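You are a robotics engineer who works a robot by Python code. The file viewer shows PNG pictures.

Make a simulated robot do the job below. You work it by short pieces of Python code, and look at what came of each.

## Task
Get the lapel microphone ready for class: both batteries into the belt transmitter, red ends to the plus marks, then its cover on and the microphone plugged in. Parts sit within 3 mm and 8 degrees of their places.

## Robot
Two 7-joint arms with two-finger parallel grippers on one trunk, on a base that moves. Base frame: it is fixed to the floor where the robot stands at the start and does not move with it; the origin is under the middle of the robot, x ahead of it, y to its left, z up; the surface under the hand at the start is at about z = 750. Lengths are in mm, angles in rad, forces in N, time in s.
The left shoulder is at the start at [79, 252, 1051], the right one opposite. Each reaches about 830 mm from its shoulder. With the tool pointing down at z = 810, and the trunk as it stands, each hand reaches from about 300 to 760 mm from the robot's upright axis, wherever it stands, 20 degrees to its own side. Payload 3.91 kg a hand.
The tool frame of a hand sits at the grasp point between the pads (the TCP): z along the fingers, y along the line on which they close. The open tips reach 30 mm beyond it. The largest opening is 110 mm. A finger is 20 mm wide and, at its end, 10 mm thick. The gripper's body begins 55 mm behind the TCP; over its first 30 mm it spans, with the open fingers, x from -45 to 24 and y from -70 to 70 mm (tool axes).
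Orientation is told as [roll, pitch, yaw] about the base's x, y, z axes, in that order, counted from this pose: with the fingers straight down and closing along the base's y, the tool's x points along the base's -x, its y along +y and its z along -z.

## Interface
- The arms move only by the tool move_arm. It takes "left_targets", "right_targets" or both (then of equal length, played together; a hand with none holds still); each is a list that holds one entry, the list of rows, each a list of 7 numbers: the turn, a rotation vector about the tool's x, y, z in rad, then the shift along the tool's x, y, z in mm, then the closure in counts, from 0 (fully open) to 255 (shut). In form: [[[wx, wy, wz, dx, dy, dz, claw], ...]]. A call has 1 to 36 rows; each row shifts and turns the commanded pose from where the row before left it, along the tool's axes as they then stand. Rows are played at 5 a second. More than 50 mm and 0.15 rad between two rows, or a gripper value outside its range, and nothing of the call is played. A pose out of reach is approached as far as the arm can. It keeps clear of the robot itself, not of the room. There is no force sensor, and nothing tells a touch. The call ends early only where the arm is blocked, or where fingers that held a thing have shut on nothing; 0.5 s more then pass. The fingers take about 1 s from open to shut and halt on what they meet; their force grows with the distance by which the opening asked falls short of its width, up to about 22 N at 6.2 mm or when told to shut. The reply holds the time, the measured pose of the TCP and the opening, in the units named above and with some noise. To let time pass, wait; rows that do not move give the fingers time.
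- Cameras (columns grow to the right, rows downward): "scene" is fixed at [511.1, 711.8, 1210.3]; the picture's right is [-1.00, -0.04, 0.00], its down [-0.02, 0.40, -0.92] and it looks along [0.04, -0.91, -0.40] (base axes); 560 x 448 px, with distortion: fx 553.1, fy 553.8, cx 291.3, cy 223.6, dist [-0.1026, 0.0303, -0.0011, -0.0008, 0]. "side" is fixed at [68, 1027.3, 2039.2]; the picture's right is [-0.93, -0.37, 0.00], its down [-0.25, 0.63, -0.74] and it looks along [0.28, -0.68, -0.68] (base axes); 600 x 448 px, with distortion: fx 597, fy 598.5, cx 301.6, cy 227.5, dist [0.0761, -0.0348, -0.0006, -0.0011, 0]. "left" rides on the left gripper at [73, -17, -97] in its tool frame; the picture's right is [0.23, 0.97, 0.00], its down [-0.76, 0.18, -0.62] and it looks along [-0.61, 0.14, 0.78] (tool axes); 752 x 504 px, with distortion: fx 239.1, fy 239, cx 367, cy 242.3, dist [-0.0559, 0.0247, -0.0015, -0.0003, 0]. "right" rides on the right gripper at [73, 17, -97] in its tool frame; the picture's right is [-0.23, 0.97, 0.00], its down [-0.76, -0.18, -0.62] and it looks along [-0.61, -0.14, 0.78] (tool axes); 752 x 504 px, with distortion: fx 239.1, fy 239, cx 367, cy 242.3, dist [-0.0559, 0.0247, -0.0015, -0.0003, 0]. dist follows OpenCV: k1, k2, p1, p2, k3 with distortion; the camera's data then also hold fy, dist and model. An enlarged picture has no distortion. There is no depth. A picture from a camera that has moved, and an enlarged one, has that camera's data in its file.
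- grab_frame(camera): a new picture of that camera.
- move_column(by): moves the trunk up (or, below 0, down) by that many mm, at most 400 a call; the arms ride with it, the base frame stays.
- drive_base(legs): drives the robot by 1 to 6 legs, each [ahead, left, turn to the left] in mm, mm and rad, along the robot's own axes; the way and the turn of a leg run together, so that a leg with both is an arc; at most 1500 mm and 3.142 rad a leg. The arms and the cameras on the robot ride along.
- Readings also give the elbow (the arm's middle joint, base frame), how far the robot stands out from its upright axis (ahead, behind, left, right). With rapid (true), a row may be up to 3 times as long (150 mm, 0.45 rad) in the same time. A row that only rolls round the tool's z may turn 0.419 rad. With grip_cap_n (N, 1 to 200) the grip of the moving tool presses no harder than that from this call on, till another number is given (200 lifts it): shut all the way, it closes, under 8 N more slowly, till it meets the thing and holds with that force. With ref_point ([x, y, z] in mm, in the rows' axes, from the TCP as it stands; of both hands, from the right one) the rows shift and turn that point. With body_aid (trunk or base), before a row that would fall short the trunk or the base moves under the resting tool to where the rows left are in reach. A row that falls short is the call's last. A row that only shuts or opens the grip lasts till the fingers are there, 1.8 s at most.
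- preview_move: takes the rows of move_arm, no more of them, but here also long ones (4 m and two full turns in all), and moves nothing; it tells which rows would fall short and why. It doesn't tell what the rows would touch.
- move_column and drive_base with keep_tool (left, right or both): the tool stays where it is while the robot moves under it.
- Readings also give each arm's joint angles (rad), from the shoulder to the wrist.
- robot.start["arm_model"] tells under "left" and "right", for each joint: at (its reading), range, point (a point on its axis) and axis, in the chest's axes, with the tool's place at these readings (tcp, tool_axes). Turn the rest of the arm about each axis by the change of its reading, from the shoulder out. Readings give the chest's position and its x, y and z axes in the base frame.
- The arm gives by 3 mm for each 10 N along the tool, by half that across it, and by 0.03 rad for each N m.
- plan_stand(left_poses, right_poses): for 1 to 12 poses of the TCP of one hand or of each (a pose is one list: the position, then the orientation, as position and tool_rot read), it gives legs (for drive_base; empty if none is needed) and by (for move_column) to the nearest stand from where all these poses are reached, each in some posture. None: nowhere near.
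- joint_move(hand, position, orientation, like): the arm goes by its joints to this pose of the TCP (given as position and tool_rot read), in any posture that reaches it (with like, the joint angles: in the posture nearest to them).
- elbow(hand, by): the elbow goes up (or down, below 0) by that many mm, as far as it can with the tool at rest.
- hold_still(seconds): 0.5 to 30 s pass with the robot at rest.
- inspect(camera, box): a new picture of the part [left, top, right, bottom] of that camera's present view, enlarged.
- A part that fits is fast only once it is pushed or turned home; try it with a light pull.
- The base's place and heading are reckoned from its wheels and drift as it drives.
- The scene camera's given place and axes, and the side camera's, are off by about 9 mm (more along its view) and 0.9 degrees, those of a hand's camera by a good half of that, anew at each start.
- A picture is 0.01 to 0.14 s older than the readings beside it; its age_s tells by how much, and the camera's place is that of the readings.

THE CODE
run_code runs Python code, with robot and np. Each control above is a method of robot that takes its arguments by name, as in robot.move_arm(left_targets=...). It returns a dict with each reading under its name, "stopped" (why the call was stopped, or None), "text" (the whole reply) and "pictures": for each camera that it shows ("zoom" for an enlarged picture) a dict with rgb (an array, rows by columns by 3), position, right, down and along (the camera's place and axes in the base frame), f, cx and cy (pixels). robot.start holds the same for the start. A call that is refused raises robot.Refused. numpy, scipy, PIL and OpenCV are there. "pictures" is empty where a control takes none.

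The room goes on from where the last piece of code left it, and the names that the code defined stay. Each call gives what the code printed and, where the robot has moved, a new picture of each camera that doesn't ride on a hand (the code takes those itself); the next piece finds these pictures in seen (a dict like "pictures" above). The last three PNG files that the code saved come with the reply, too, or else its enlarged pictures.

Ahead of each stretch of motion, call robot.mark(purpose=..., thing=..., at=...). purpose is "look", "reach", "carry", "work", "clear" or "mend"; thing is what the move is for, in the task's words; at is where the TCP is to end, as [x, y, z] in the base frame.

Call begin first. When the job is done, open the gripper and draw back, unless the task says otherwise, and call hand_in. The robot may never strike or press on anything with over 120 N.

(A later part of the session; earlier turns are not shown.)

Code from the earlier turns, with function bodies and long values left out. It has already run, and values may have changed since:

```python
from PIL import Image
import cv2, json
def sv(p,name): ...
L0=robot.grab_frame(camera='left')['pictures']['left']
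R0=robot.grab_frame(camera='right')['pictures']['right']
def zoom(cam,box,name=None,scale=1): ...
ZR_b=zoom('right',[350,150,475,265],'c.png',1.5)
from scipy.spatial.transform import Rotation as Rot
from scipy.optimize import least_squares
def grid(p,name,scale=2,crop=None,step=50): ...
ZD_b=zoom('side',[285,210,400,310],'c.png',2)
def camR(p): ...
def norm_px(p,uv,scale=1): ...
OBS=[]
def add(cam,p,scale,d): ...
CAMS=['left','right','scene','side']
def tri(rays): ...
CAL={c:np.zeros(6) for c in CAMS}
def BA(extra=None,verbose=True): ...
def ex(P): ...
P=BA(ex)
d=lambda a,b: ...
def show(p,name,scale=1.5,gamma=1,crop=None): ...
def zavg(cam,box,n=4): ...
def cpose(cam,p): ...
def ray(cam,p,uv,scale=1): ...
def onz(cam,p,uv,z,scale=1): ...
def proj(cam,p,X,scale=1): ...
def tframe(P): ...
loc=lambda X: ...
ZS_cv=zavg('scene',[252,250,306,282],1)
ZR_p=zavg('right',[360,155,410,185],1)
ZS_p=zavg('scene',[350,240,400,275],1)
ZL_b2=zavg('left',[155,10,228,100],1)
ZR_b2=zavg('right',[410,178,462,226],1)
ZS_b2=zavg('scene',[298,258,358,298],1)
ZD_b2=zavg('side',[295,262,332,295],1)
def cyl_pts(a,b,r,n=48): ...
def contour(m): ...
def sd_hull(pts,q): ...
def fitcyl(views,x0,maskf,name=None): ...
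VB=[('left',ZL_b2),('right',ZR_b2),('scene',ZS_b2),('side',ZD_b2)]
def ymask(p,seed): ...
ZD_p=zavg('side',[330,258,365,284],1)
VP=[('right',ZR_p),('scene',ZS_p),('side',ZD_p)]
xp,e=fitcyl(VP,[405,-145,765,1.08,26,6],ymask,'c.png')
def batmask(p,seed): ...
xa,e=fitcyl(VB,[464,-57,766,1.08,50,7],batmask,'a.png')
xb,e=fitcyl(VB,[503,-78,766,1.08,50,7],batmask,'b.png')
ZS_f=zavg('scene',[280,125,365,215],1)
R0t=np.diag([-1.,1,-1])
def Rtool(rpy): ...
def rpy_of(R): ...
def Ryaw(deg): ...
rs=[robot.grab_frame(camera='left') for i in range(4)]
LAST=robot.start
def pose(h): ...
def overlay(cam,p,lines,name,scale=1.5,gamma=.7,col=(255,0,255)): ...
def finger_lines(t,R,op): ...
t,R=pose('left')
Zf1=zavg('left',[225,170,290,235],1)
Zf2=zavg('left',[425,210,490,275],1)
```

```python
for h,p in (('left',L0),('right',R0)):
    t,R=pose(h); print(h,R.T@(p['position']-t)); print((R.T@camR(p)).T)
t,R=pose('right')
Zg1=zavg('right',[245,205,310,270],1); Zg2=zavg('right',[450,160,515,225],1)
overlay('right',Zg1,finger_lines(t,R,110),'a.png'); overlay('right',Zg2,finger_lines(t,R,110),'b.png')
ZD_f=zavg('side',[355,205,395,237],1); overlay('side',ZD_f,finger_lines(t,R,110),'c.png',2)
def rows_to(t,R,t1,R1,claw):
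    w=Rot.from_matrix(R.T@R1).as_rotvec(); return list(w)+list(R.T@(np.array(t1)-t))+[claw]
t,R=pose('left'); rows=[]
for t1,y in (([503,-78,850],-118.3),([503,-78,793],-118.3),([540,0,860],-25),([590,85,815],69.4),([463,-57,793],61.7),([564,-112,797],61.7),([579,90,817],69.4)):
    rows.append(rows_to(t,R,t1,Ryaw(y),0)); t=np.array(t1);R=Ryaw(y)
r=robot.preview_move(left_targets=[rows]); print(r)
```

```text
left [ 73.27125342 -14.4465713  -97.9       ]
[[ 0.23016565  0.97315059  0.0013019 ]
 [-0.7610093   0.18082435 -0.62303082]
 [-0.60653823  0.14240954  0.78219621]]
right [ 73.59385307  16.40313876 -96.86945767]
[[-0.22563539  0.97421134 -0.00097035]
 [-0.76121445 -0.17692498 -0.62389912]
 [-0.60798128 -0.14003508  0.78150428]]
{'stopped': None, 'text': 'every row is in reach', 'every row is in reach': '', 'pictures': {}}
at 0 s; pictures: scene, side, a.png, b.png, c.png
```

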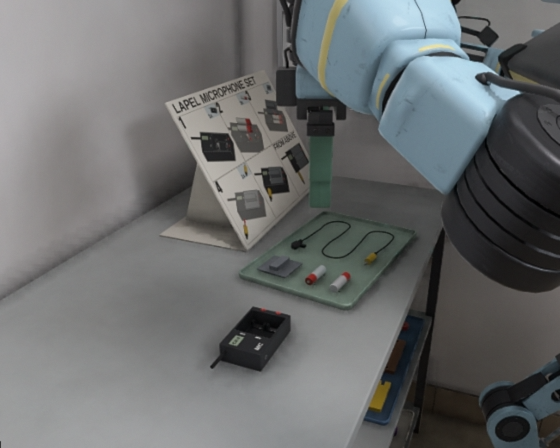

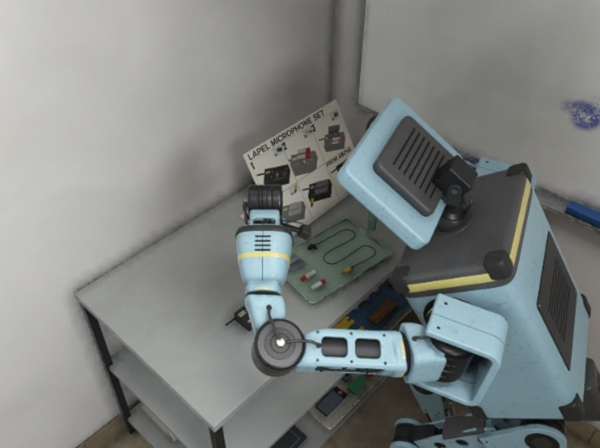

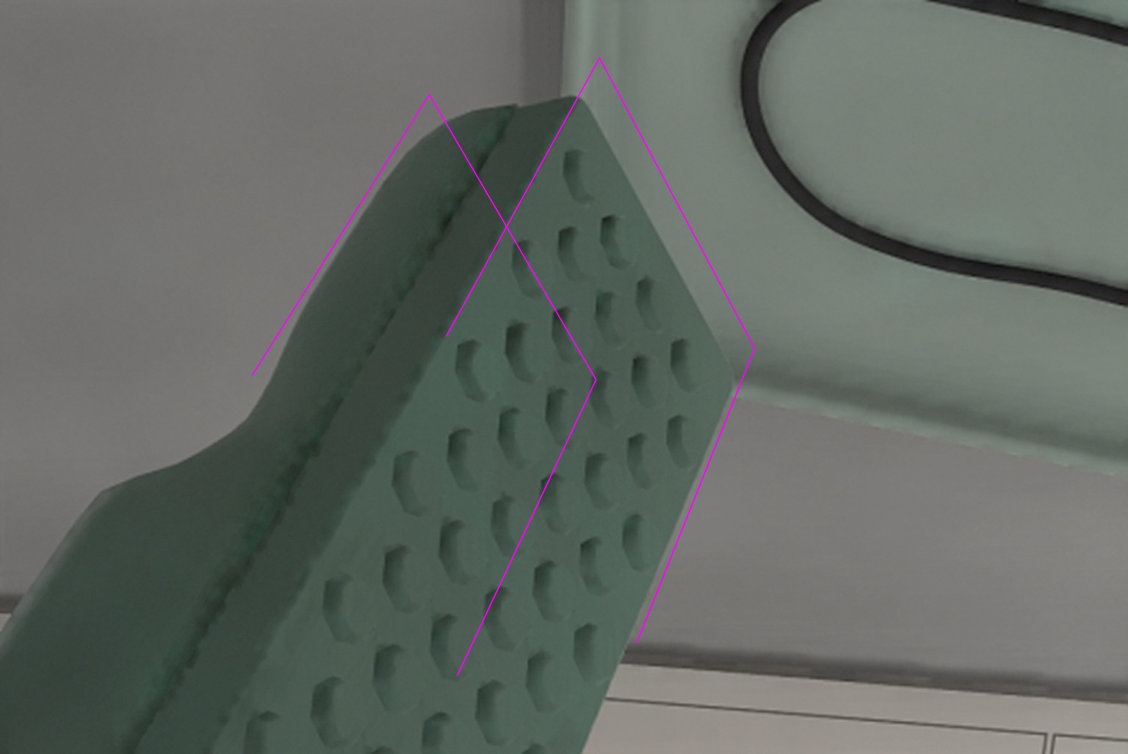

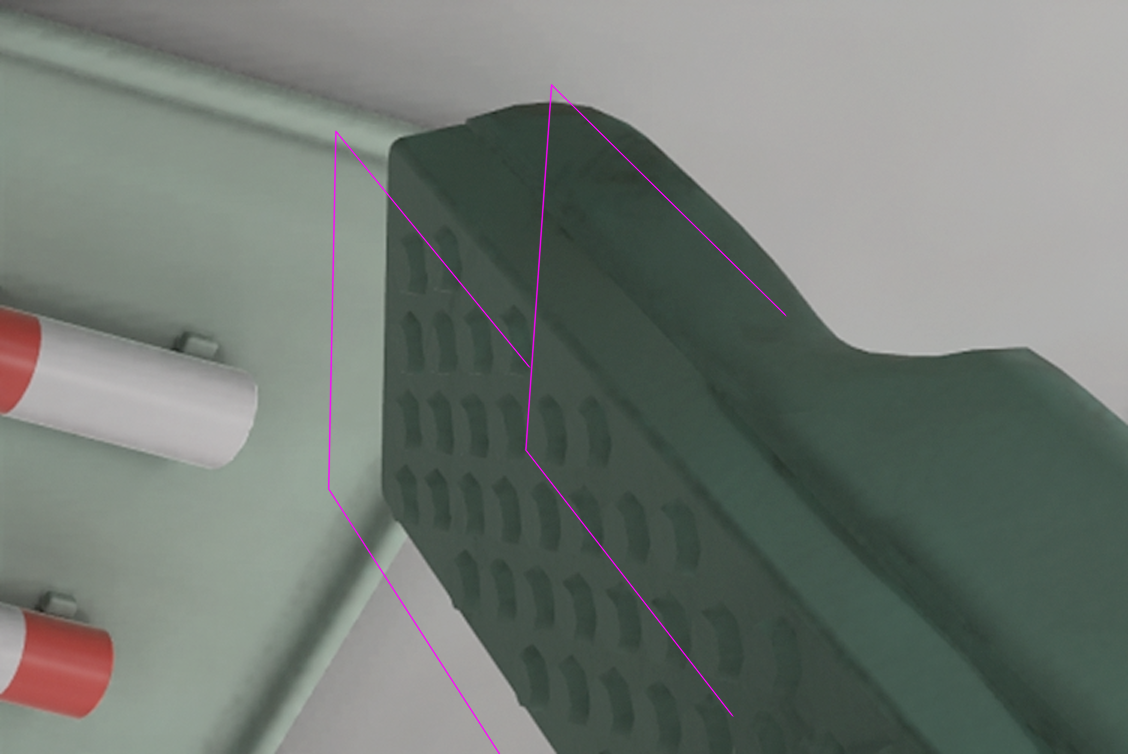

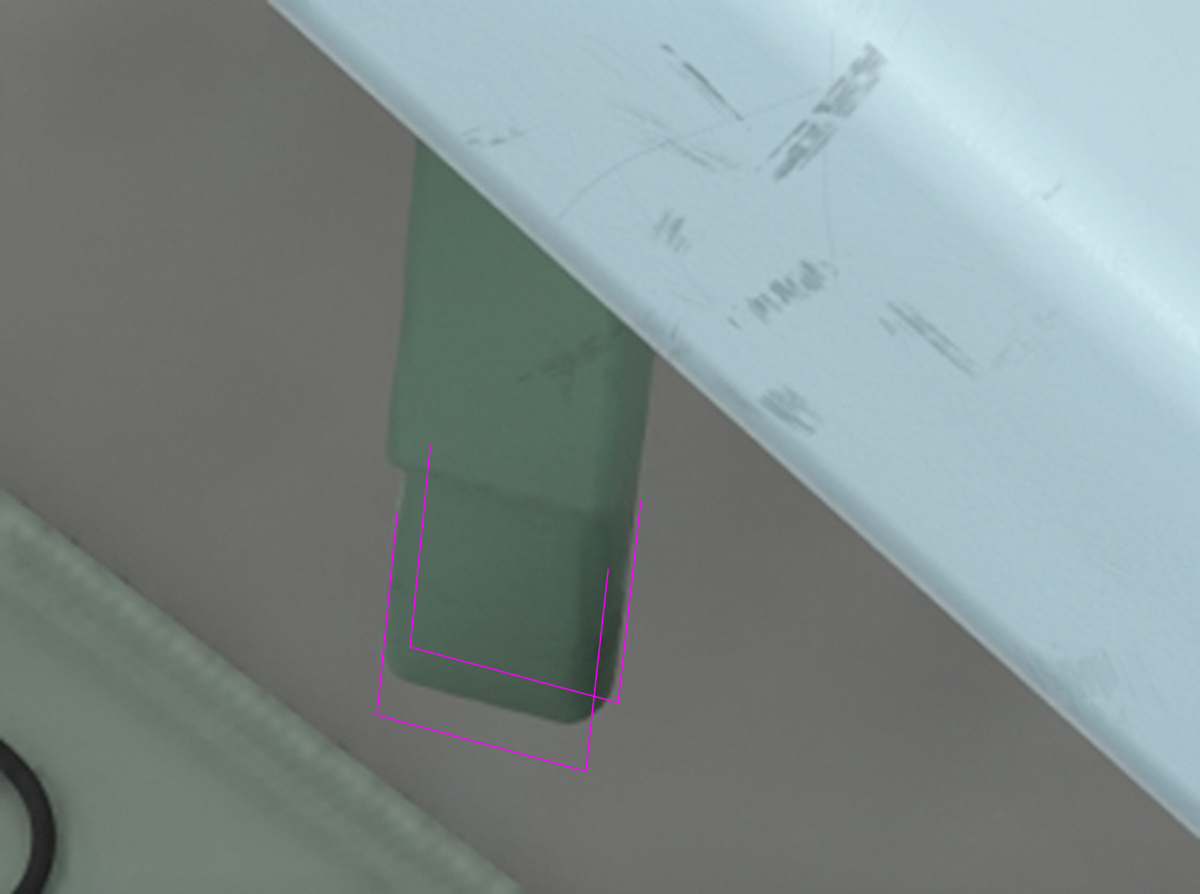

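```python
def orth(R):
    u,s,vt=np.linalg.svd(R); return u@vt
# nominal mounts (mirror-averaged)
ml=Rtool(robot.start['left_tool_rot']).T@camR(L0); mr=Rtool(robot.start['right_tool_rot']).T@camR(R0)
S=np.diag([1,-1.,1]); Sx=np.diag([-1.,1,1])
Ml=orth((ml+S@mr@Sx)/2); MOUNT={'left':(np.array([73.3,-16.8,-97.2]),Ml),'right':(np.array([73.3,16.8,-97.2]),S@Ml@Sx)}
FOBS=[]   # finger corners in hand cams: cam, dir, sx, sy, opening, f
def addf(cam,p,scale,op,d):
    for (sx,sy),uv in d.items():
        n=norm_px(p,uv,scale); FOBS.append((cam,n/np.linalg.norm(n),sx,sy,op,p['f']*scale*np.linalg.norm(n)))
addf('left',Zf1,1.5,110,{(1,-1):(731,127),(-1,-1):(738,466)}); addf('left',Zf2,1.5,110,{(1,1):(525,101),(-1,1):(376,376)})
addf('right',Zg1,1.5,110,{(1,-1):(579,93),(-1,-1):(736,381)}); addf('right',Zg2,1.5,110,{(1,1):(390,140),(-1,1):(382,497)})
LOBS=[]  # lines parallel to tool z
def addl(cam,p,scale,a,b):
    n=np.cross(norm_px(p,a,scale),norm_px(p,b,scale)); LOBS.append((cam,n/np.linalg.norm(n)))
addl('left',Zf1,1.5,(657,115),(147,752)); addl('left',Zf2,1.5,(584,115),(941,752)); addl('left',Zf2,1.5,(376,376),(522,752))
addl('right',Zg1,1.5,(736,381),(583,752)); addl('right',Zg2,1.5,(382,497),(555,752))
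XOBS=[]  # tool points seen in fixed cams: cam,pos,R,dir,f,hand,shotpic,toolpoint,sigma
def addx(cam,p,scale,uv,hand,shot,X,sig=4):
    n=norm_px(p,uv,scale); XOBS.append((cam,np.array(p['position']),camR(p),n/np.linalg.norm(n),p['f']*scale,hand,shot,np.array(X,float),sig))
addx('scene',ZS_f,2,(530,821),'left',L0,[0,63.5,29.7],5)
addx('side',ZD_f,2,(488,704),'right',R0,[0,63,29.3],6)
SHOT={}
key=lambda pos: tuple(np.round(pos,1))
FP=np.zeros(3)
def BA(extra=None,verbose=True,sp=.8,sr=.002):
    global FP
    cnt={}
    for o in OBS: cnt[o[4]]=cnt.get(o[4],0)+1
    names=[k for k in cnt if cnt[k]>1]; ni={k:i for i,k in enumerate(names)}
    X0=np.array([tri([(o[1],o[2]@o[3]) for o in OBS if o[4]==k]) for k in names])
    obs=[o for o in OBS if o[4] in ni]
    shots=list(dict.fromkeys([key(o[1]) for o in obs if o[0] in MOUNT]+[key(x[6]['position']) for x in XOBS])); ns=len(shots)
    ci=np.array([CAMS.index(o[0]) for o in obs]); si=np.array([shots.index(key(o[1])) if o[0] in MOUNT else ns for o in obs])
    pos=np.array([o[1] for o in obs]); Rr=np.array([o[2] for o in obs]); nn=np.array([o[3] for o in obs]); pi=np.array([ni[o[4]] for o in obs]); ff=np.array([o[5] for o in obs])
    def res(x):
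        c=x[:24].reshape(4,6); fp=x[24:27]; sh=np.r_[x[27:27+6*ns].reshape(-1,6),np.zeros((1,6))]; X=x[27+6*ns:].reshape(-1,3)
        dR=Rot.from_rotvec(c[:,3:]).as_matrix(); sR=Rot.from_rotvec(sh[:,3:]).as_matrix()
        Rw=sR[si]@Rr@dR[ci]; o=pos+sh[si,:3]+np.einsum('nij,nj->ni',Rr,c[ci,:3])
        q=np.einsum('nji,nj->ni',Rw,X[pi]-o); q/=np.linalg.norm(q,axis=1)[:,None]
        r=list(((q-nn)*ff[:,None]/2).ravel())
        for cam,n,sx,sy,op,f in FOBS:
            i=CAMS.index(cam); mo,M=MOUNT[cam]
            q=(M@dR[i]).T@(np.array([sx*(10+fp[0]),sy*(op/2+.5+fp[1]),30+fp[2]])-mo-M@c[i,:3]); r+=list((q/np.linalg.norm(q)-n)*f/3)
        for cam,n in LOBS:
            i=CAMS.index(cam); r.append((MOUNT[cam][1]@dR[i]@n)[2]/.005)
        for cam,ps,R,n,f,hand,shot,Xt,sig in XOBS:
            i=CAMS.index(cam); j=shots.index(key(shot['position'])); mo,M=MOUNT[hand]
            Xw=shot['position']+sh[j,:3]+sR[j]@camR(shot)@M.T@(Xt-mo)
            q=(R@dR[i]).T@(Xw-ps-R@c[i,:3]); r+=list((q/np.linalg.norm(q)-n)*f/sig)
        for i in range(4):
            s=(3,0.005) if i<2 else (6,0.009)
            r+=list(c[i,:3]/(s[0]*np.array([1,1,1.5])))+list(c[i,3:]/s[1])
        r+=list(fp/.3)+list((sh[:ns,:3]/sp).ravel())+list((sh[:ns,3:]/sr).ravel())
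        if extra: r+=extra(dict(zip(names,X)))
        return np.array(r)
    s=least_squares(res,np.r_[np.zeros(27+6*ns),X0.ravel()],x_scale='jac',loss='soft_l1',f_scale=2)
    c=s.x[:24].reshape(4,6); FP=s.x[24:27]
    for i,k in enumerate(CAMS): CAL[k]=c[i]
    for j,k in enumerate(shots): SHOT[k]=s.x[27+6*j:33+6*j]
    P=dict(zip(names,s.x[27+6*ns:].reshape(-1,3)))
    if verbose:
        print('cost',round(s.cost,1),'fp',np.round(FP,2)); print(np.round(c,4))
        for k in shots: print('shot',[float(v) for v in k],np.round(SHOT[k],4))
        e=np.linalg.norm(s.fun[:3*len(obs)].reshape(-1,3),axis=1)*2
        print('worst',[(obs[i][0],obs[i][4],round(float(e[i]),1)) for i in np.argsort(-e)[:6]])
        k=3*len(obs); print('fing',np.round(np.linalg.norm(s.fun[k:k+3*len(FOBS)].reshape(-1,3),axis=1),1),np.round(s.fun[k+3*len(FOBS):k+3*len(FOBS)+len(LOBS)+3*len(XOBS)],1))
    return P
def cpose(cam,p):
    R=camR(p); c=CAL[cam]; sh=SHOT.get(key(p['position']),np.zeros(6)) if cam in MOUNT else np.zeros(6)
    return np.array(p['position'])+sh[:3]+R@c[:3], Rot.from_rotvec(sh[3:]).as_matrix()@R@Rot.from_rotvec(c[3:]).as_matrix()
def toolpose(cam,p):
    sh=SHOT.get(key(p['position']),np.zeros(6)); mo,M=MOUNT[cam]
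    R=Rot.from_rotvec(sh[3:]).as_matrix()@camR(p)@M.T
    return np.array(p['position'])+sh[:3]-R@mo,R
P=BA(ex)
for k in ('T1','T2','T3','T4','B1','J','C1','C3','Bn','Ag','Pt'): print(k,np.round(P[k],1))
xa,e=fitcyl(VB,xa,batmask); print(xa,e,np.degrees(xa[3]))
xb,e=fitcyl(VB,xb,batmask); print(xb,e,np.degrees(xb[3]))
zt=P['B1'][2]
print('table',[np.round(onz('right',R0,q,zt)) for q in ((47,50),(165,255),(400,104))],'wall foot',[np.round(onz('right',R0,q,0)) for q in ((240,60),(232,0))])
S0=robot.start['pictures']['scene']; D0=robot.start['pictures']['side']
print('wall foot',[np.round(onz('scene',S0,q,0)) for q in ((425,410),(480,420))])
print('card',np.round(tri([ray('scene',S0,(165,102)),ray('side',D0,(242,154))])),np.round(tri([ray('scene',S0,(264,69)),ray('side',D0,(336,99))])),np.round(onz('scene',S0,(248,249),zt)),np.round(onz('right',R0,(387,270),zt)),np.round(onz('right',R0,(186,255),zt)))
print('cable',[np.round(onz('side',ZD_b,q,zt+4,2)[:2]) for q in ((697,508),(800,457),(895,385),(810,319),(700,375),(600,440),(500,483),(432,425),(530,342),(640,288),(714,225),(640,174),(540,215),(367,306))])
```

```text
cost 15.9 fp [-0.21  0.2  -0.06]
[[ 1.2511 -3.1313 -0.5326  0.0003  0.0009  0.    ]
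 [-2.0463  0.2636  4.4738  0.001  -0.0042  0.0049]
 [-8.9907  4.0936 -7.456  -0.0045  0.0106  0.0012]
 [-1.0359 -0.2639  4.1143  0.0012 -0.0049 -0.0046]]
shot [434.6, 142.3, 1132.5] [-0.3113 -0.1246 -0.0657 -0.0008  0.0003  0.0008]
shot [259.9, -132.7, 1121.5] [ 0.1548  0.0592  0.1252  0.0002 -0.0005 -0.0004]
worst [('left', 'Y1', 2.7), ('side', 'C2', 2.3), ('left', 'T2', 2.3), ('left', 'Y2', 2.1), ('left', 'B1', 1.9), ('side', 'C1', 1.8)]
fing [0.2 0.2 0.3 0.4 0.2 0.3 0.2 0.4] [-0.6 -0.5  0.5  0.9 -0.1 -0.1 -0.1  0.   0.1 -0.  -0. ]
T1 [540.6  66.4 778.5]
T2 [595.3  45.4 778.3]
T3 [630.2 137.6 778.4]
T4 [575.1 158.2 778.6]
B1 [540.3  66.3 751.8]
J [569.4 145.1 765.4]
C1 [ 526.2 -125.3  759.4]
C3 [ 603.3 -101.9  759.3]
Bn [515.9 -57.2 762. ]
Ag [475.6 -36.7 762.1]
Pt [ 418.7 -121.   761.2]
[464.03985348 -58.72613786 761.63879745   1.06929936  48.43113394   7.42385389] 1.3273039846374113 61.266340604454136
[503.68787518 -79.72326466 761.77263926   1.07747369  48.27517577   7.40487542] 2.74995936043965 61.73469472118262
table [array([ 174., -506.,  752.]), array([ 481., -625.,  752.]), array([ 323., -104.,  752.])] wall foot [array([ 158., -605.,    0.]), array([  12., -542.,    0.])]
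wall foot [array([ 143., -595.,    0.]), array([ -18., -553.,    0.])]
card [ 773. -235. 1014.] [ 628. -634. 1013.] [ 627. -191.  752.] [ 630. -179.  752.] [ 491. -581.  752.]
cable [array([ 394., -169.]), array([ 370., -204.]), array([ 351., -249.]), array([ 387., -269.]), array([ 413., -228.]), array([ 435., -186.]), array([ 459., -155.]), array([ 489., -172.]), array([ 472., -222.]), array([ 446., -261.]), array([ 433., -301.]), array([ 465., -316.]), array([ 491., -283.]), array([ 530., -217.])]
at 0 s; pictures: none, as the robot has not moved
```

```python
def prev(left=None,right=None):
    kw={}
    for h,seq in (('left',left),('right',right)):
        if seq is None: continue
        t,R=pose(h); rows=[]
        for t1,R1,c in seq:
            rows.append([float(v) for v in rows_to(t,R,t1,R1,c)]); t=np.array(t1,float);R=R1
        kw[h+'_targets']=[rows]
    return robot.preview_move(**kw)['text']
print(prev(left=[([463,-57,860],Ryaw(61.7),180),([406,-144,830],Ryaw(61.7),180),([406,-144,786],Ryaw(61.7),180)]))
def Rlean(yaw,th): return Ryaw(yaw)@Rot.from_rotvec([0,-np.radians(th),0]).as_matrix()
print(Rlean(69.4,40))
for pk,yw,th in (([333,-230,1025],0,0),([380,-260,1000],30,15),([360,-300,1000],30,15),([420,-300,980],45,25)):
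    print(pk,prev(left=[([463,-57,860],Ryaw(61.7),180),([406,-144,830],Ryaw(61.7),180),([406,-144,786],Ryaw(61.7),180)],right=[(pk,Rlean(yw,th),60)]*3))
To,TR=tframe(P); W=lambda u,v,z: To+TR@np.array([u,v,z],float)
Rh=Rlean(69.2,40)
for ut in (40,33,25,15):
    tip=W(ut,0,-17); th_=tip-Rh[:,2]*30
    print(ut,prev(left=[(W(-34.6,-70,12),Ryaw(-20.8),230),(W(-34.6,-70,12),Ryaw(-20.8),230),(W(-34.6,-43,12),Ryaw(-20.8),230)],right=[(th_-Rh[:,2]*60,Rh,60),(th_,Rh,60),(th_,Rh,120)]))
```

```text
every row is in reach
[[-0.26952634 -0.93605954  0.22615945]
 [-0.71706321  0.35184165  0.60168747]
 [-0.64278761  0.         -0.76604444]]
[333, -230, 1025] every row is in reach
[380, -260, 1000] every row is in reach
[360, -300, 1000] every row is in reach
[420, -300, 980] every row is in reach
40 every row is in reach
33 every row is in reach
25 every row is in reach
15 every row is in reach
at 0 s; pictures: scene, side
```

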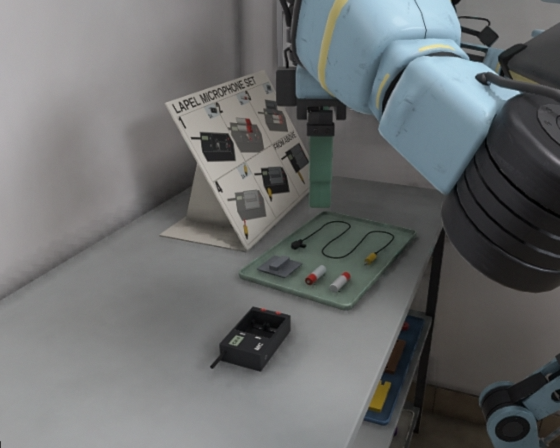

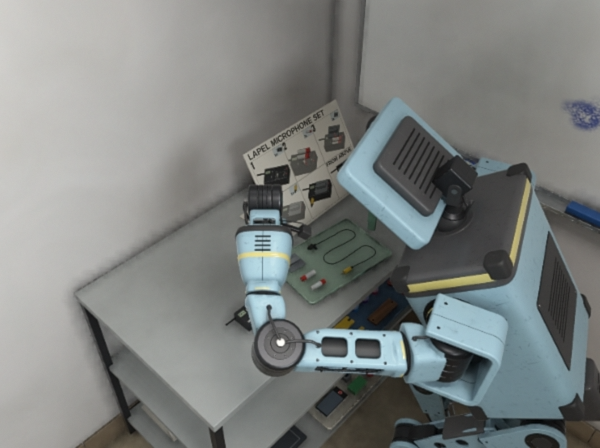

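```python
CMD={'left':[np.array([507.6,157.4,1035.1]),Ryaw(0),0],'right':[np.array([333.8,-150.,1025.4]),Ryaw(0),0]}
claw=lambda mm: float(np.clip(round(255*(1-mm/110)),0,255))
HIST=[]
def play(left=None,right=None,quiet=False,**kw):
    """left/right: lists of (pos,R,claw), absolute; played as relative rows"""
    global LAST
    new={}
    for h,seq in (('left',left),('right',right)):
        if seq is None: continue
        t,R,_=CMD[h]; rows=[]
        for t1,R1,c in seq:
            rows.append([float(v) for v in rows_to(t,R,t1,R1,c)]); t=np.array(t1,float);R=R1
        kw[h+'_targets']=[rows]; new[h]=[t,R,c]
    r=robot.move_arm(**kw); LAST=r; CMD.update(new)
    for h in new:
        t,R=pose(h); HIST.append((h,CMD[h][0].copy(),CMD[h][1].copy(),r))
        print(h,'cmd',np.round(CMD[h][0],1),'err',np.round(t-CMD[h][0],1),'rot err',np.round(Rot.from_matrix(R@CMD[h][1].T).as_rotvec(),4),'open',r[h+'_opening'],'stopped',r['stopped'],'t',r['time_s'])
    if r['stopped'] or not quiet: print(r['text'])
    return r
def ease(n,a=.3):
    s=np.linspace(0,1,2001); v=np.minimum(1,np.minimum(s/a,(1-s)/a)); c=np.cumsum(v); c=(c-c[0])/(c[-1]-c[0])
    return np.interp(np.arange(1,n+1)/n,s,c)
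def timed(f,vmax=45,wmax=.145,nmin=2,a=.25):
    s=np.linspace(0,1,401); Q=[f(x) for x in s]
    ds=[max(np.linalg.norm(Q[i+1][0]-Q[i][0])/vmax,np.linalg.norm(Rot.from_matrix(Q[i][1].T@Q[i+1][1]).as_rotvec())/wmax,1e-9) for i in range(400)]
    c=np.r_[0,np.cumsum(ds)]; n=max(nmin,int(np.ceil(c[-1]/(1-a))))
    return [f(x) for x in np.interp(ease(n,a)*c[-1],c,s)]
def bez(pts,s):
    p=[np.array(q,float) for q in pts]
    while len(p)>1: p=[(1-s)*a+s*b for a,b in zip(p,p[1:])]
    return p[0]
def ss(s,a=0,b=1):
    x=np.clip((s-a)/(b-a),0,1); return x*x*(3-2*x)
def path(h,pts,R1=None,c1=None,turn=None,rr=None,cr=(0,.8),start=None,**kw):
    t0,Ra,c0=start or CMD[h]; R1=Ra if R1 is None else R1; c1=c0 if c1 is None else c1
    tz=np.radians(turn or 0); w=Rot.from_matrix((Rot.from_rotvec([0,0,tz]).as_matrix()@Ra).T@R1).as_rotvec()
    def f(s):
        k=ss(s,*rr) if rr else s
        return bez([t0]+list(pts),s),Rot.from_rotvec([0,0,tz*k]).as_matrix()@Ra@Rot.from_rotvec(w*k).as_matrix(),float(round(c0+(c1-c0)*np.clip((s-cr[0])/(cr[1]-cr[0]),0,1)))
    return timed(f,**kw)
tgt=np.array([503.7,-79.7,828])
seq=path('left',[[504,-70,930],tgt],Ryaw(-118.4),claw(34),a=.2); print(len(seq))
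robot.mark(purpose='reach',thing='first battery',at=[503.7,-79.7,788.5])
r=play(left=seq)
print(r['pictures'].keys())
L1=robot.grab_frame(camera='left')['pictures']['left']; sv(L1,'l.png'); print(toolpose('left',L1)[0],rpy_of(toolpose('left',L1)[1]))
```

```text
18
left cmd [503.7 -79.7 828. ] err [ 0.6  0.7 -1.2] rot err [-0.0012  0.0041  0.0035] open 32.9 stopped None t 4.0
time_s: 4.0
left_position: [504.3, -79.0, 826.8]
left_tool_rot: [-0.003, -0.003, -2.063]
left_opening: 32.9
left_joint angles: [2.075, -0.021, -1.578, 1.337, 1.506, -1.548, -0.705]
left_elbow: [410.1, 215.5, 1027.7]
right_position: [333.3, -149.1, 1024.5]
right_tool_rot: [-0.001, 0.002, 0.0]
right_opening: 109.7
right_joint angles: [2.194, 0.625, -0.998, 2.288, 2.025, -1.983, 1.773]
right_elbow: [365.1, -423.6, 1079.2]
left joints allow a turn about the tool's z of: [2.269, -3.665]
trunk travel left (down, up): [-313.0, 202.0]
robot x, y, heading: [2.6, -4.3, -0.001]
stands out: [565.0, 314.0, 308.0, 502.0]
chest position: [62.4, -0.3, 1061.7]
chest axes: [[0.8391, 0.0, -0.5439], [0.0, 1.0, 0.0], [0.5439, 0.0, 0.8391]]
dict_keys([])
[504.04903263 -78.17194781 826.86997838] [-0.00091842 -0.00116372 -2.06417472]
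at 4 s; pictures: scene, side, l.png
```

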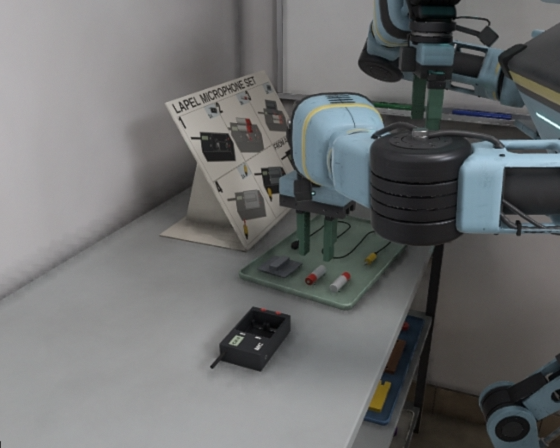

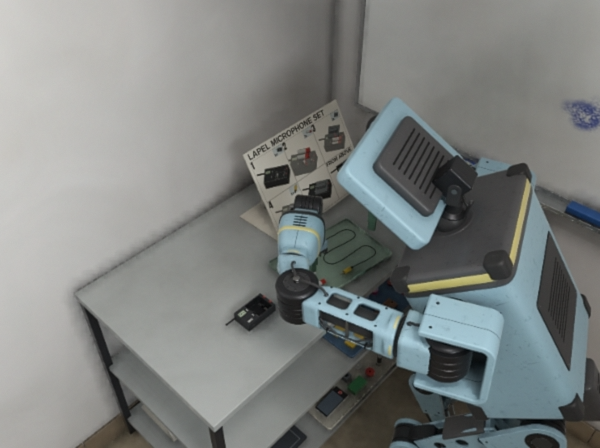

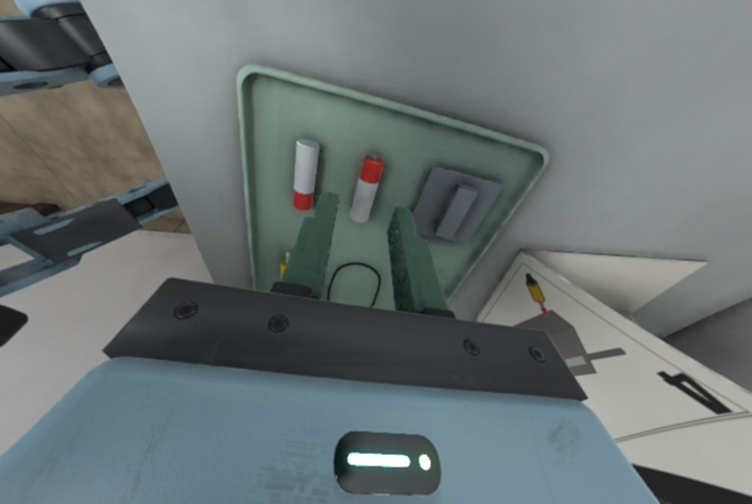

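```python
Z1b=zoom('left',[285,130,430,230]); Z1c=zoom('left',[400,160,515,245]); Z1s=zoom('scene',[285,228,360,295])
t,R=toolpose('left',L1)
def cylline(x,cam,p):
    d=np.array([np.cos(x[3]),np.sin(x[3]),0]); Q=cyl_pts(x[:3]-d*x[4]/2,x[:3]+d*x[4]/2,x[5])
    i=cv2.convexHull(proj(cam,p,Q).astype(np.float32),returnPoints=False)[:,0]; return Q[np.r_[i,i[0]]]
overlay('left',Z1b,finger_lines(t,R,33.9)+[cylline(xa,'left',Z1b),cylline(xb,'left',Z1b)],'a.png')
overlay('left',Z1c,[[P[k]] for k in ('C1','C2','C3','C4')],'b.png')
overlay('scene',Z1s,finger_lines(t,R,32.9),'c.png',2);
```

```text
at 4 s; pictures: a.png, b.png, c.png
```

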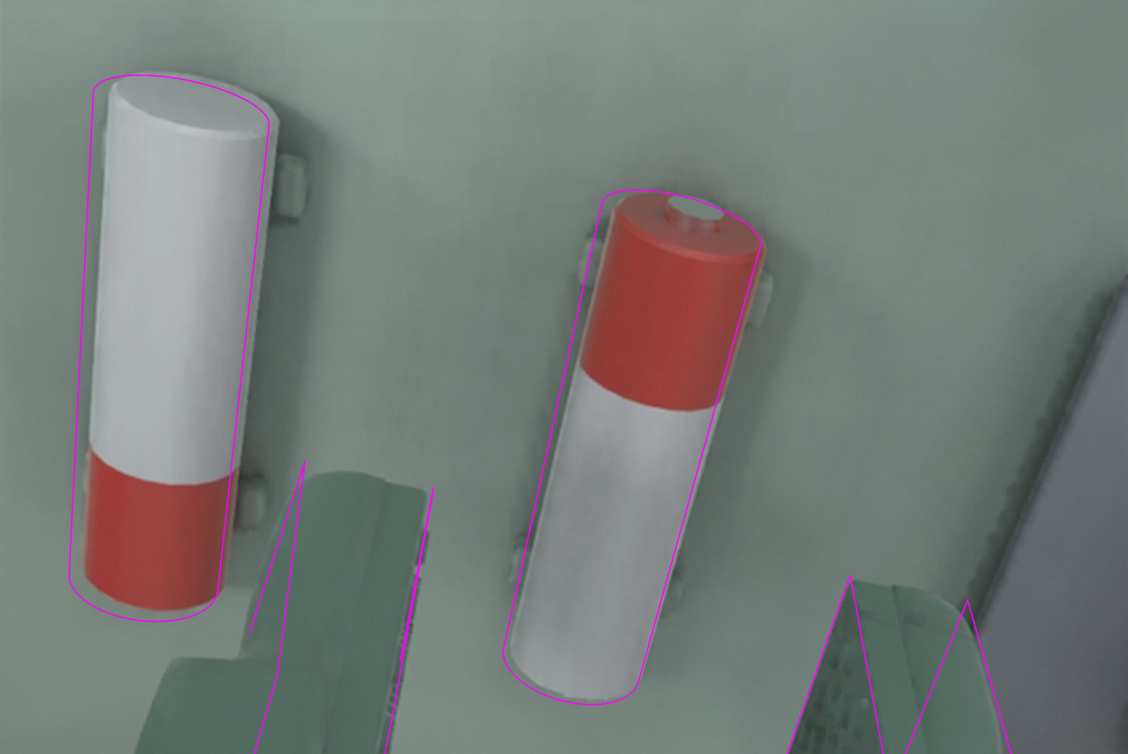

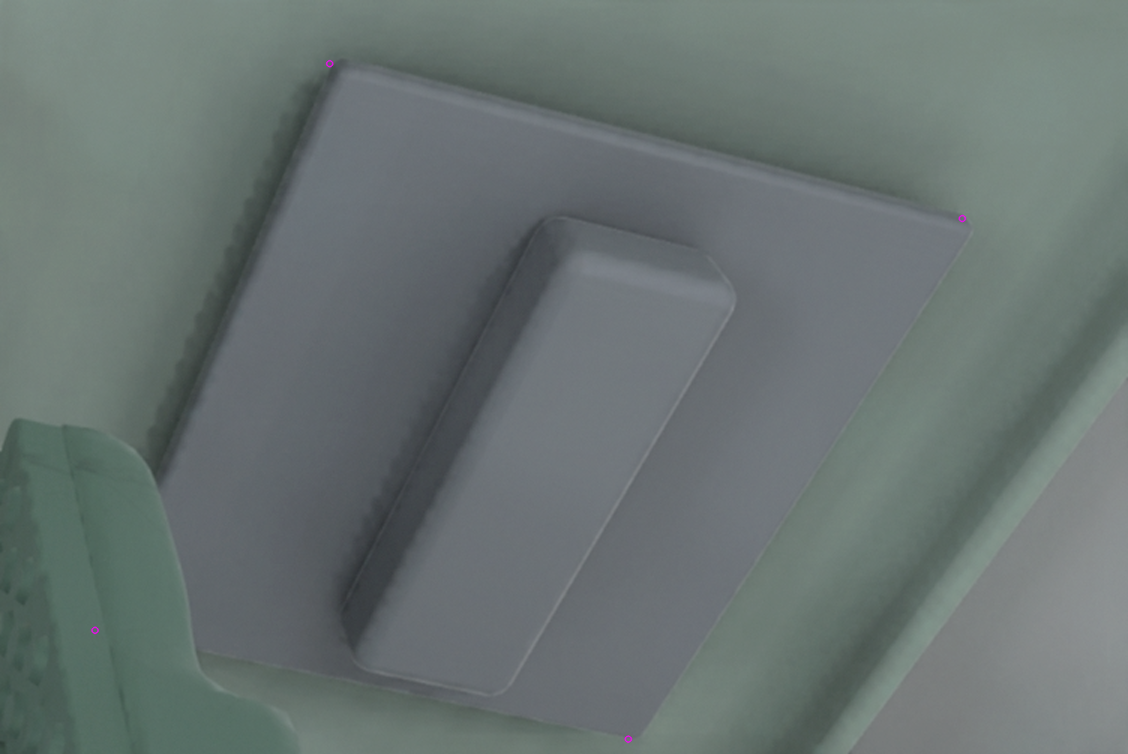

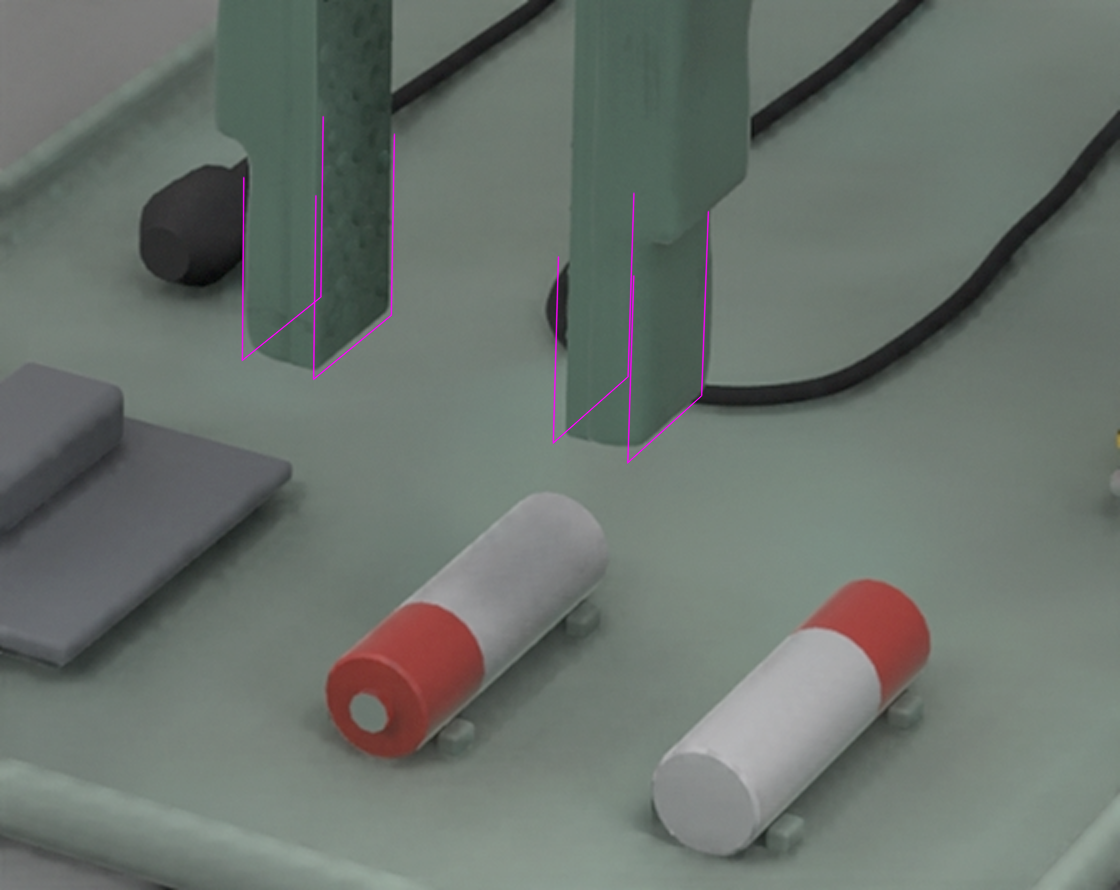

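```python
add('left',Z1b,1.5,dict(Bn=(695,208),Ag=(194,101))); add('left',Z1c,1.5,dict(C2=(338,72),C3=(972,231),C4=(639,741)))
add('scene',Z1s,2,dict(Bn=(368,713),Ag=(705,804)))
addf('left',Z1b,1.5,34,{(1,-1):(428,490),(1,1):(851,578)})
for uv,X in (((315,369),[9.8,17.6,30]),((389,310),[-9.8,17.6,30]),((566,434),[9.8,-17.6,30])): addx('scene',Z1s,2,uv,'left',L1,X,2.5)
P=BA(ex)
for k in ('T1','T2','T3','T4','B1','J','C1','C3','Bn','Ag','Pt'): print(k,np.round(P[k],1))
VB2=VB+[('left',Z1b)]
xa,e=fitcyl(VB2,xa,batmask); print(xa,e,np.degrees(xa[3]))
xb,e=fitcyl(VB2,xb,batmask); print(xb,e,np.degrees(xb[3]))
t,R=toolpose('left',L1); print(t,rpy_of(R),'battery in tool',R.T@(xb[:3]-t),'nub',R.T@(P['Bn']-t))
ZD_t=zoom('side',[218,285,282,337]); overlay('side',ZD_t,[[P[k]] for k in ('T1','T2','T3','T4','B1','B4','J','P1','P2','M1','M2')],'a.png',2,.6);
```

```text
cost 23.8 fp [-0.27 -0.14 -0.05]
[[ 1.5484 -3.1851  0.286   0.0007 -0.0008 -0.0005]
 [-1.5973  0.0676  5.3683  0.0007 -0.0069  0.0046]
 [-8.3501  3.7552 -8.8704 -0.0056  0.009   0.0021]
 [-0.8712 -0.3327  1.0283  0.0012 -0.0051 -0.0045]]
shot [434.6, 142.3, 1132.5] [-0.2638 -0.0566 -0.2011 -0.0012 -0.0001  0.0007]
shot [259.9, -132.7, 1121.5] [ 0.0858 -0.1923  0.0061 -0.0006 -0.0003 -0.0012]
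shot [524.1, -5.6, 924.0] [0.0383 0.1636 0.23   0.0009 0.0007 0.0005]
worst [('side', 'C2', 2.9), ('left', 'Y1', 2.9), ('left', 'T2', 2.4), ('side', 'C1', 2.1), ('left', 'B1', 2.0), ('left', 'C2', 2.0)]
fing [0.3 0.3 0.4 0.6 0.2 0.4 0.3 0.4 0.9 1.1] [-0.9 -0.8  0.3  0.5 -0.5 -0.1 -0.4 -0.   0.2 -0.2 -0.  -1.2  0.2  0.  -0.3 -1.2  0.1  0.9  1.2 -0.1]
T1 [541.3  65.9 777.3]
T2 [596.2  44.8 777.1]
T3 [631.2 137.1 777.1]
T4 [575.9 157.8 777.3]
B1 [541.   65.7 750.4]
J [570.1 144.7 764.1]
C1 [ 527.1 -126.9  757.5]
C3 [ 604.6 -104.1  757.5]
Bn [516.5 -57.9 760.3]
Ag [476.4 -37.6 760.3]
Pt [ 419.3 -122.3  759.5]
[464.64674464 -59.63379178 760.18467333   1.06999067  48.61322936   7.44083813] 1.92506638334793 61.30594978560851
[504.35249398 -80.07614842 760.8315325    1.07381826  47.85923389   7.44323515] 2.2666543996801893 61.52525444452105
[504.06047495 -77.92994771 827.04702172] [-0.00192529 -0.00067052 -2.06366904] battery in tool [-1.70818329  1.40023924 66.21407634] nub [23.57376285  1.66232638 66.7003538 ]
at 4 s; pictures: a.png
```

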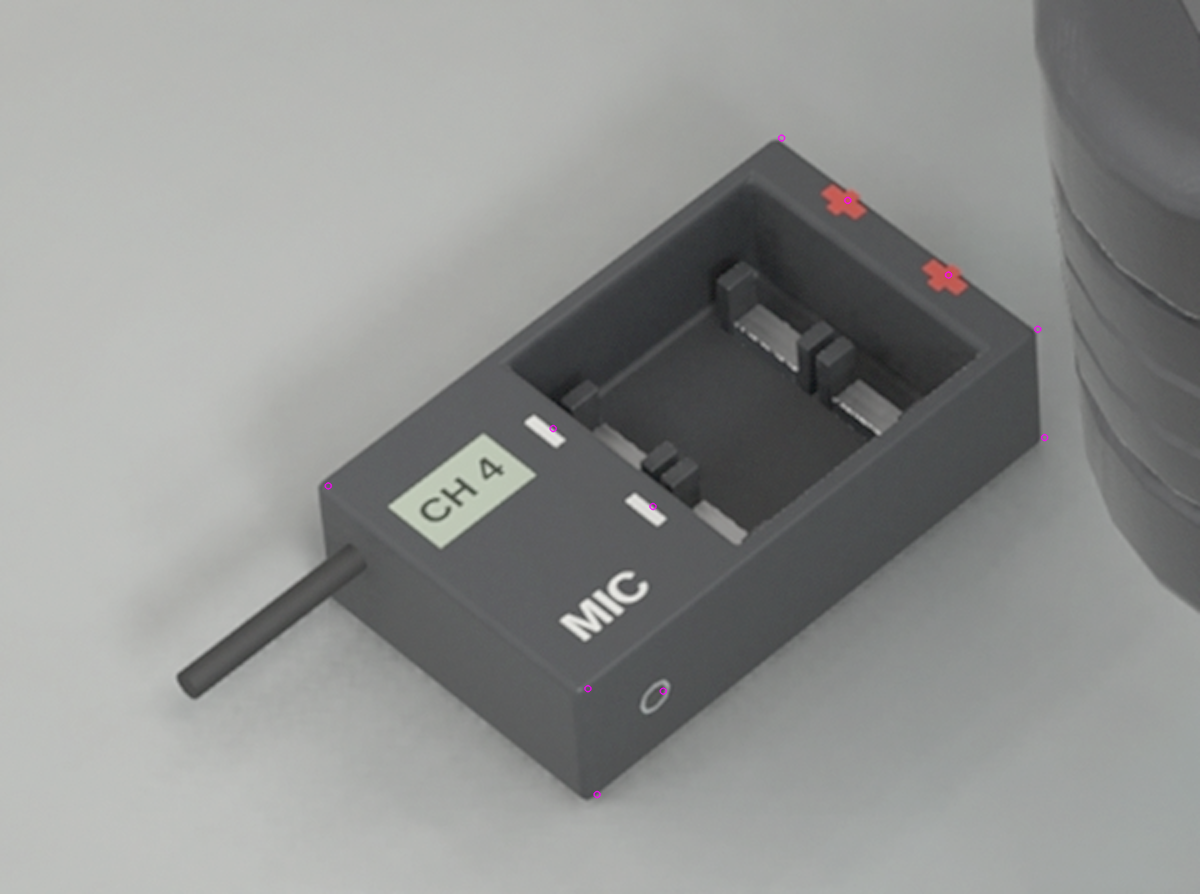

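```python
add('side',ZD_t,2,dict(P1=(944,277),P2=(843,202),M1=(646,509),M2=(545,431),J=(655,696),La=(536,475),Lb=(441,548),Lc=(388,507),Ld=(484,433),T1=(1036,330),T2=(776,138),T3=(319,488),T4=(579,692),B1=(1041,438),B4=(588,801)))
P=BA(ex,verbose=False)
xb,e=fitcyl(VB2,xb,batmask); t,R=toolpose('left',L1)
off=t-CMD['left'][0]; db=np.array([np.cos(xb[3]),np.sin(xb[3]),0])
g=P['Bn']-25*db+[0,0,27]; print(P['Bn'],g,off)
seq=path('left',[g-off],vmax=14,a=.35); print(len(seq))
r=play(left=seq,quiet=True)
L2=robot.grab_frame(camera='left')['pictures']['left']; print(toolpose('left',L2)[0],rpy_of(toolpose('left',L2)[1]))
Z2b=zoom('left',[290,165,430,260]); Z2s=zoom('scene',[285,243,350,295]); t,R=toolpose('left',L2)
overlay('left',Z2b,finger_lines(t,R,34)+[cylline(xb,'left',Z2b),[P['Bn']]],'a.png'); overlay('scene',Z2s,finger_lines(t,R,34),'b.png',2);
```

```text
[516.47566828 -58.09049098 760.13691706] [504.57177522 -80.07451541 787.13691706] [ 0.29443312  1.63630339 -0.97766669]
5
left cmd [504.3 -81.7 788.1] err [-0.8  1.1 -0.8] rot err [0.0001 0.0045 0.0055] open 32.9 stopped None t 5.3
[503.19546627 -80.07377065 788.18241386] [-0.0026509  -0.00172528 -2.06251197]
at 5 s; pictures: scene, side, a.png, b.png
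```

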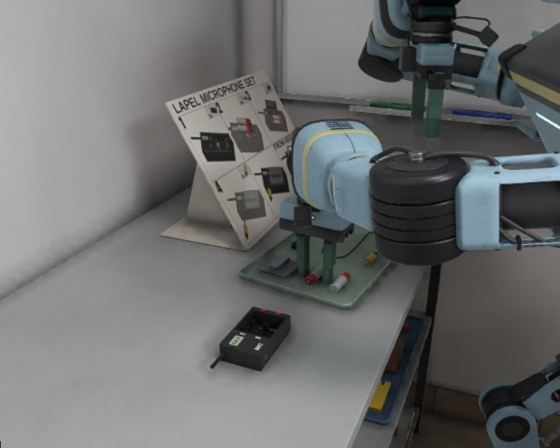

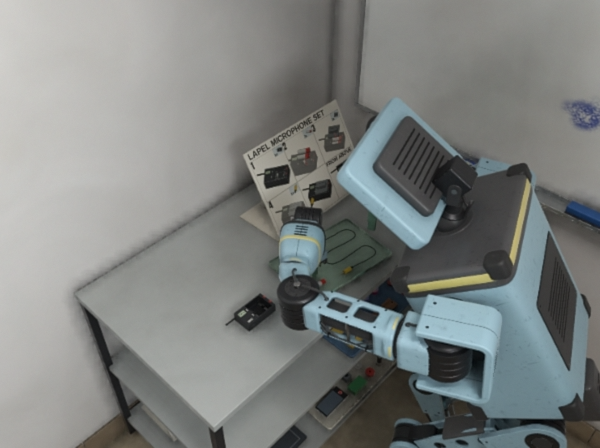

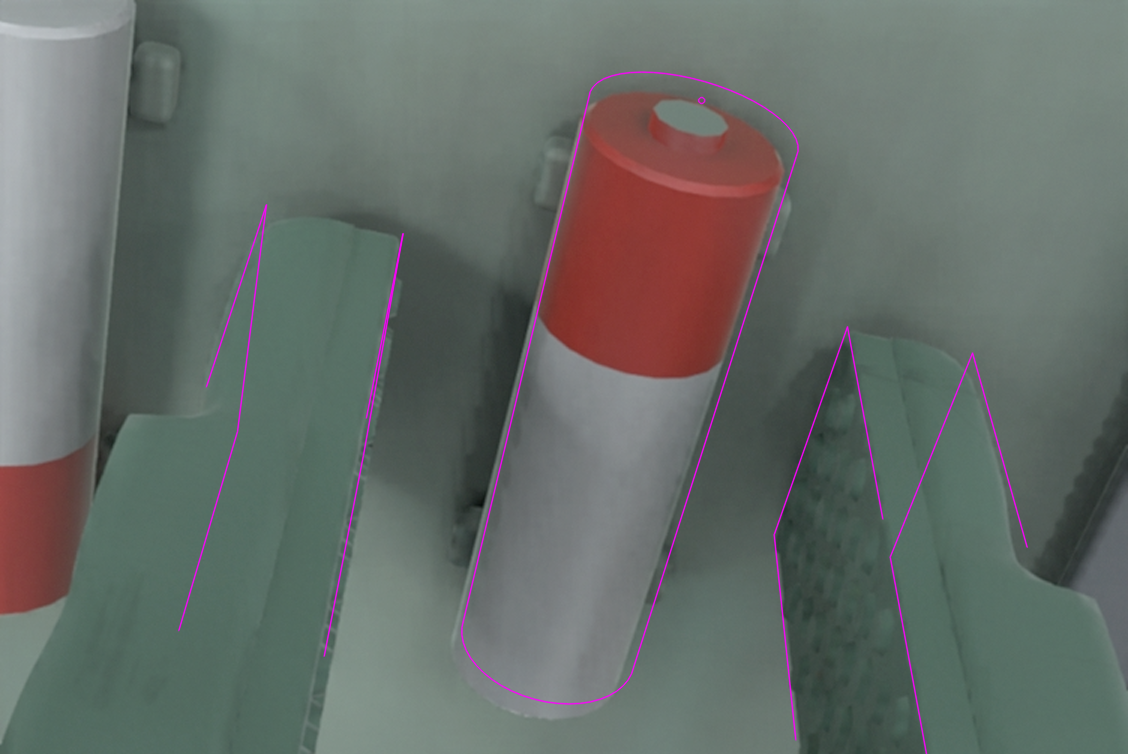

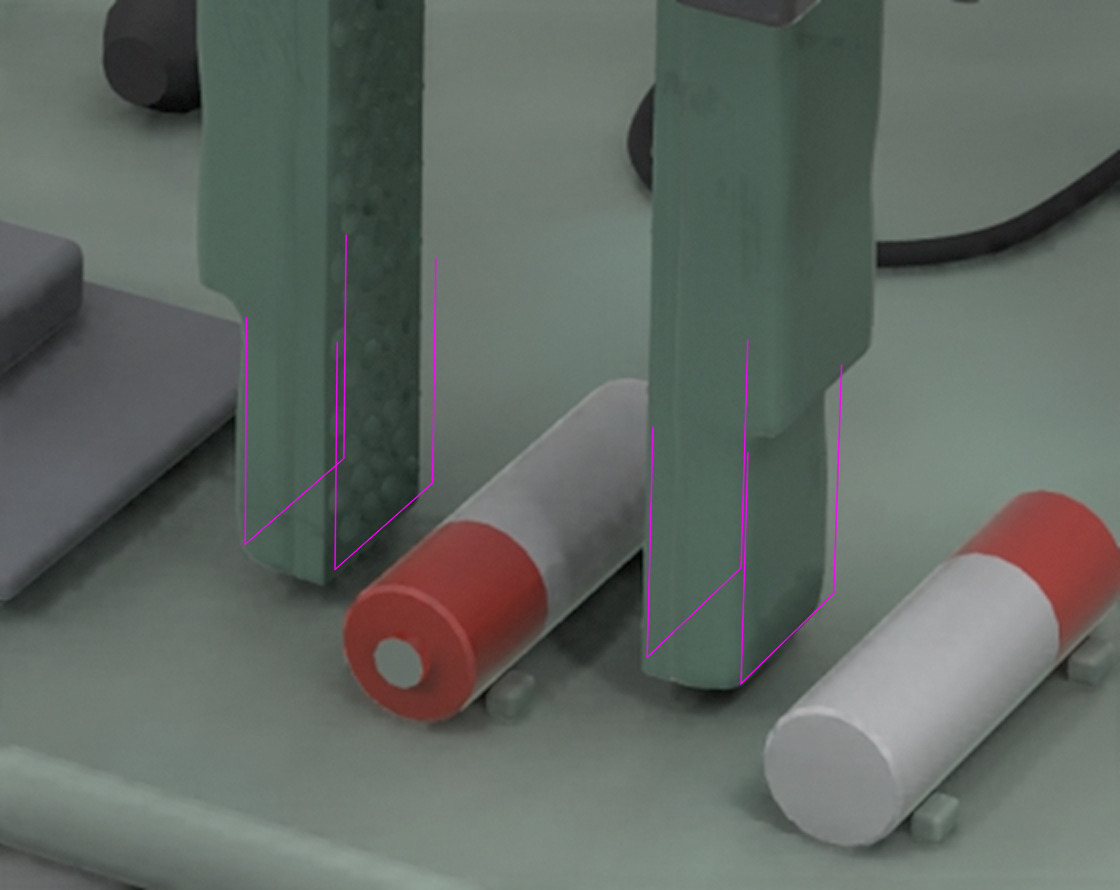

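```python
add('left',Z2b,1.5,dict(Bn=(691,118)))
for uv,X in (((325,585),[9.8,17.4,30]),((643,675),[9.8,-17.4,30])): addx('scene',Z2s,2,uv,'left',L2,X,2.5)
P=BA(ex,verbose=False,sp=1.0,sr=.002)
t,R=toolpose('left',L2); print(t,'nub in tool',R.T@(P['Bn']-t))
c=CMD['left']
r=play(left=[(c[0],c[1],255)],quiet=True,grip_cap_n=12)
HB=[290,165,430,260]
Z3b=zoom('left',HB); Z3s=zoom('scene',[285,243,350,295]); show(Z3b,'a.png',1.5,.7); show(Z3s,'b.png',2,.7)
print(toolpose('left',Z3b)[0])
```

```text
[503.61075927 -79.78572397 787.23566147] nub in tool [25.04748089  0.84935177 26.22498325]
left cmd [504.3 -81.7 788.1] err [-0.7  0.9 -0.7] rot err [-0.0008  0.0027  0.0055] open 13.3 stopped None t 6.5
[503.24939773 -80.19599352 788.28787371]
at 7 s; pictures: scene, side, a.png, b.png
```

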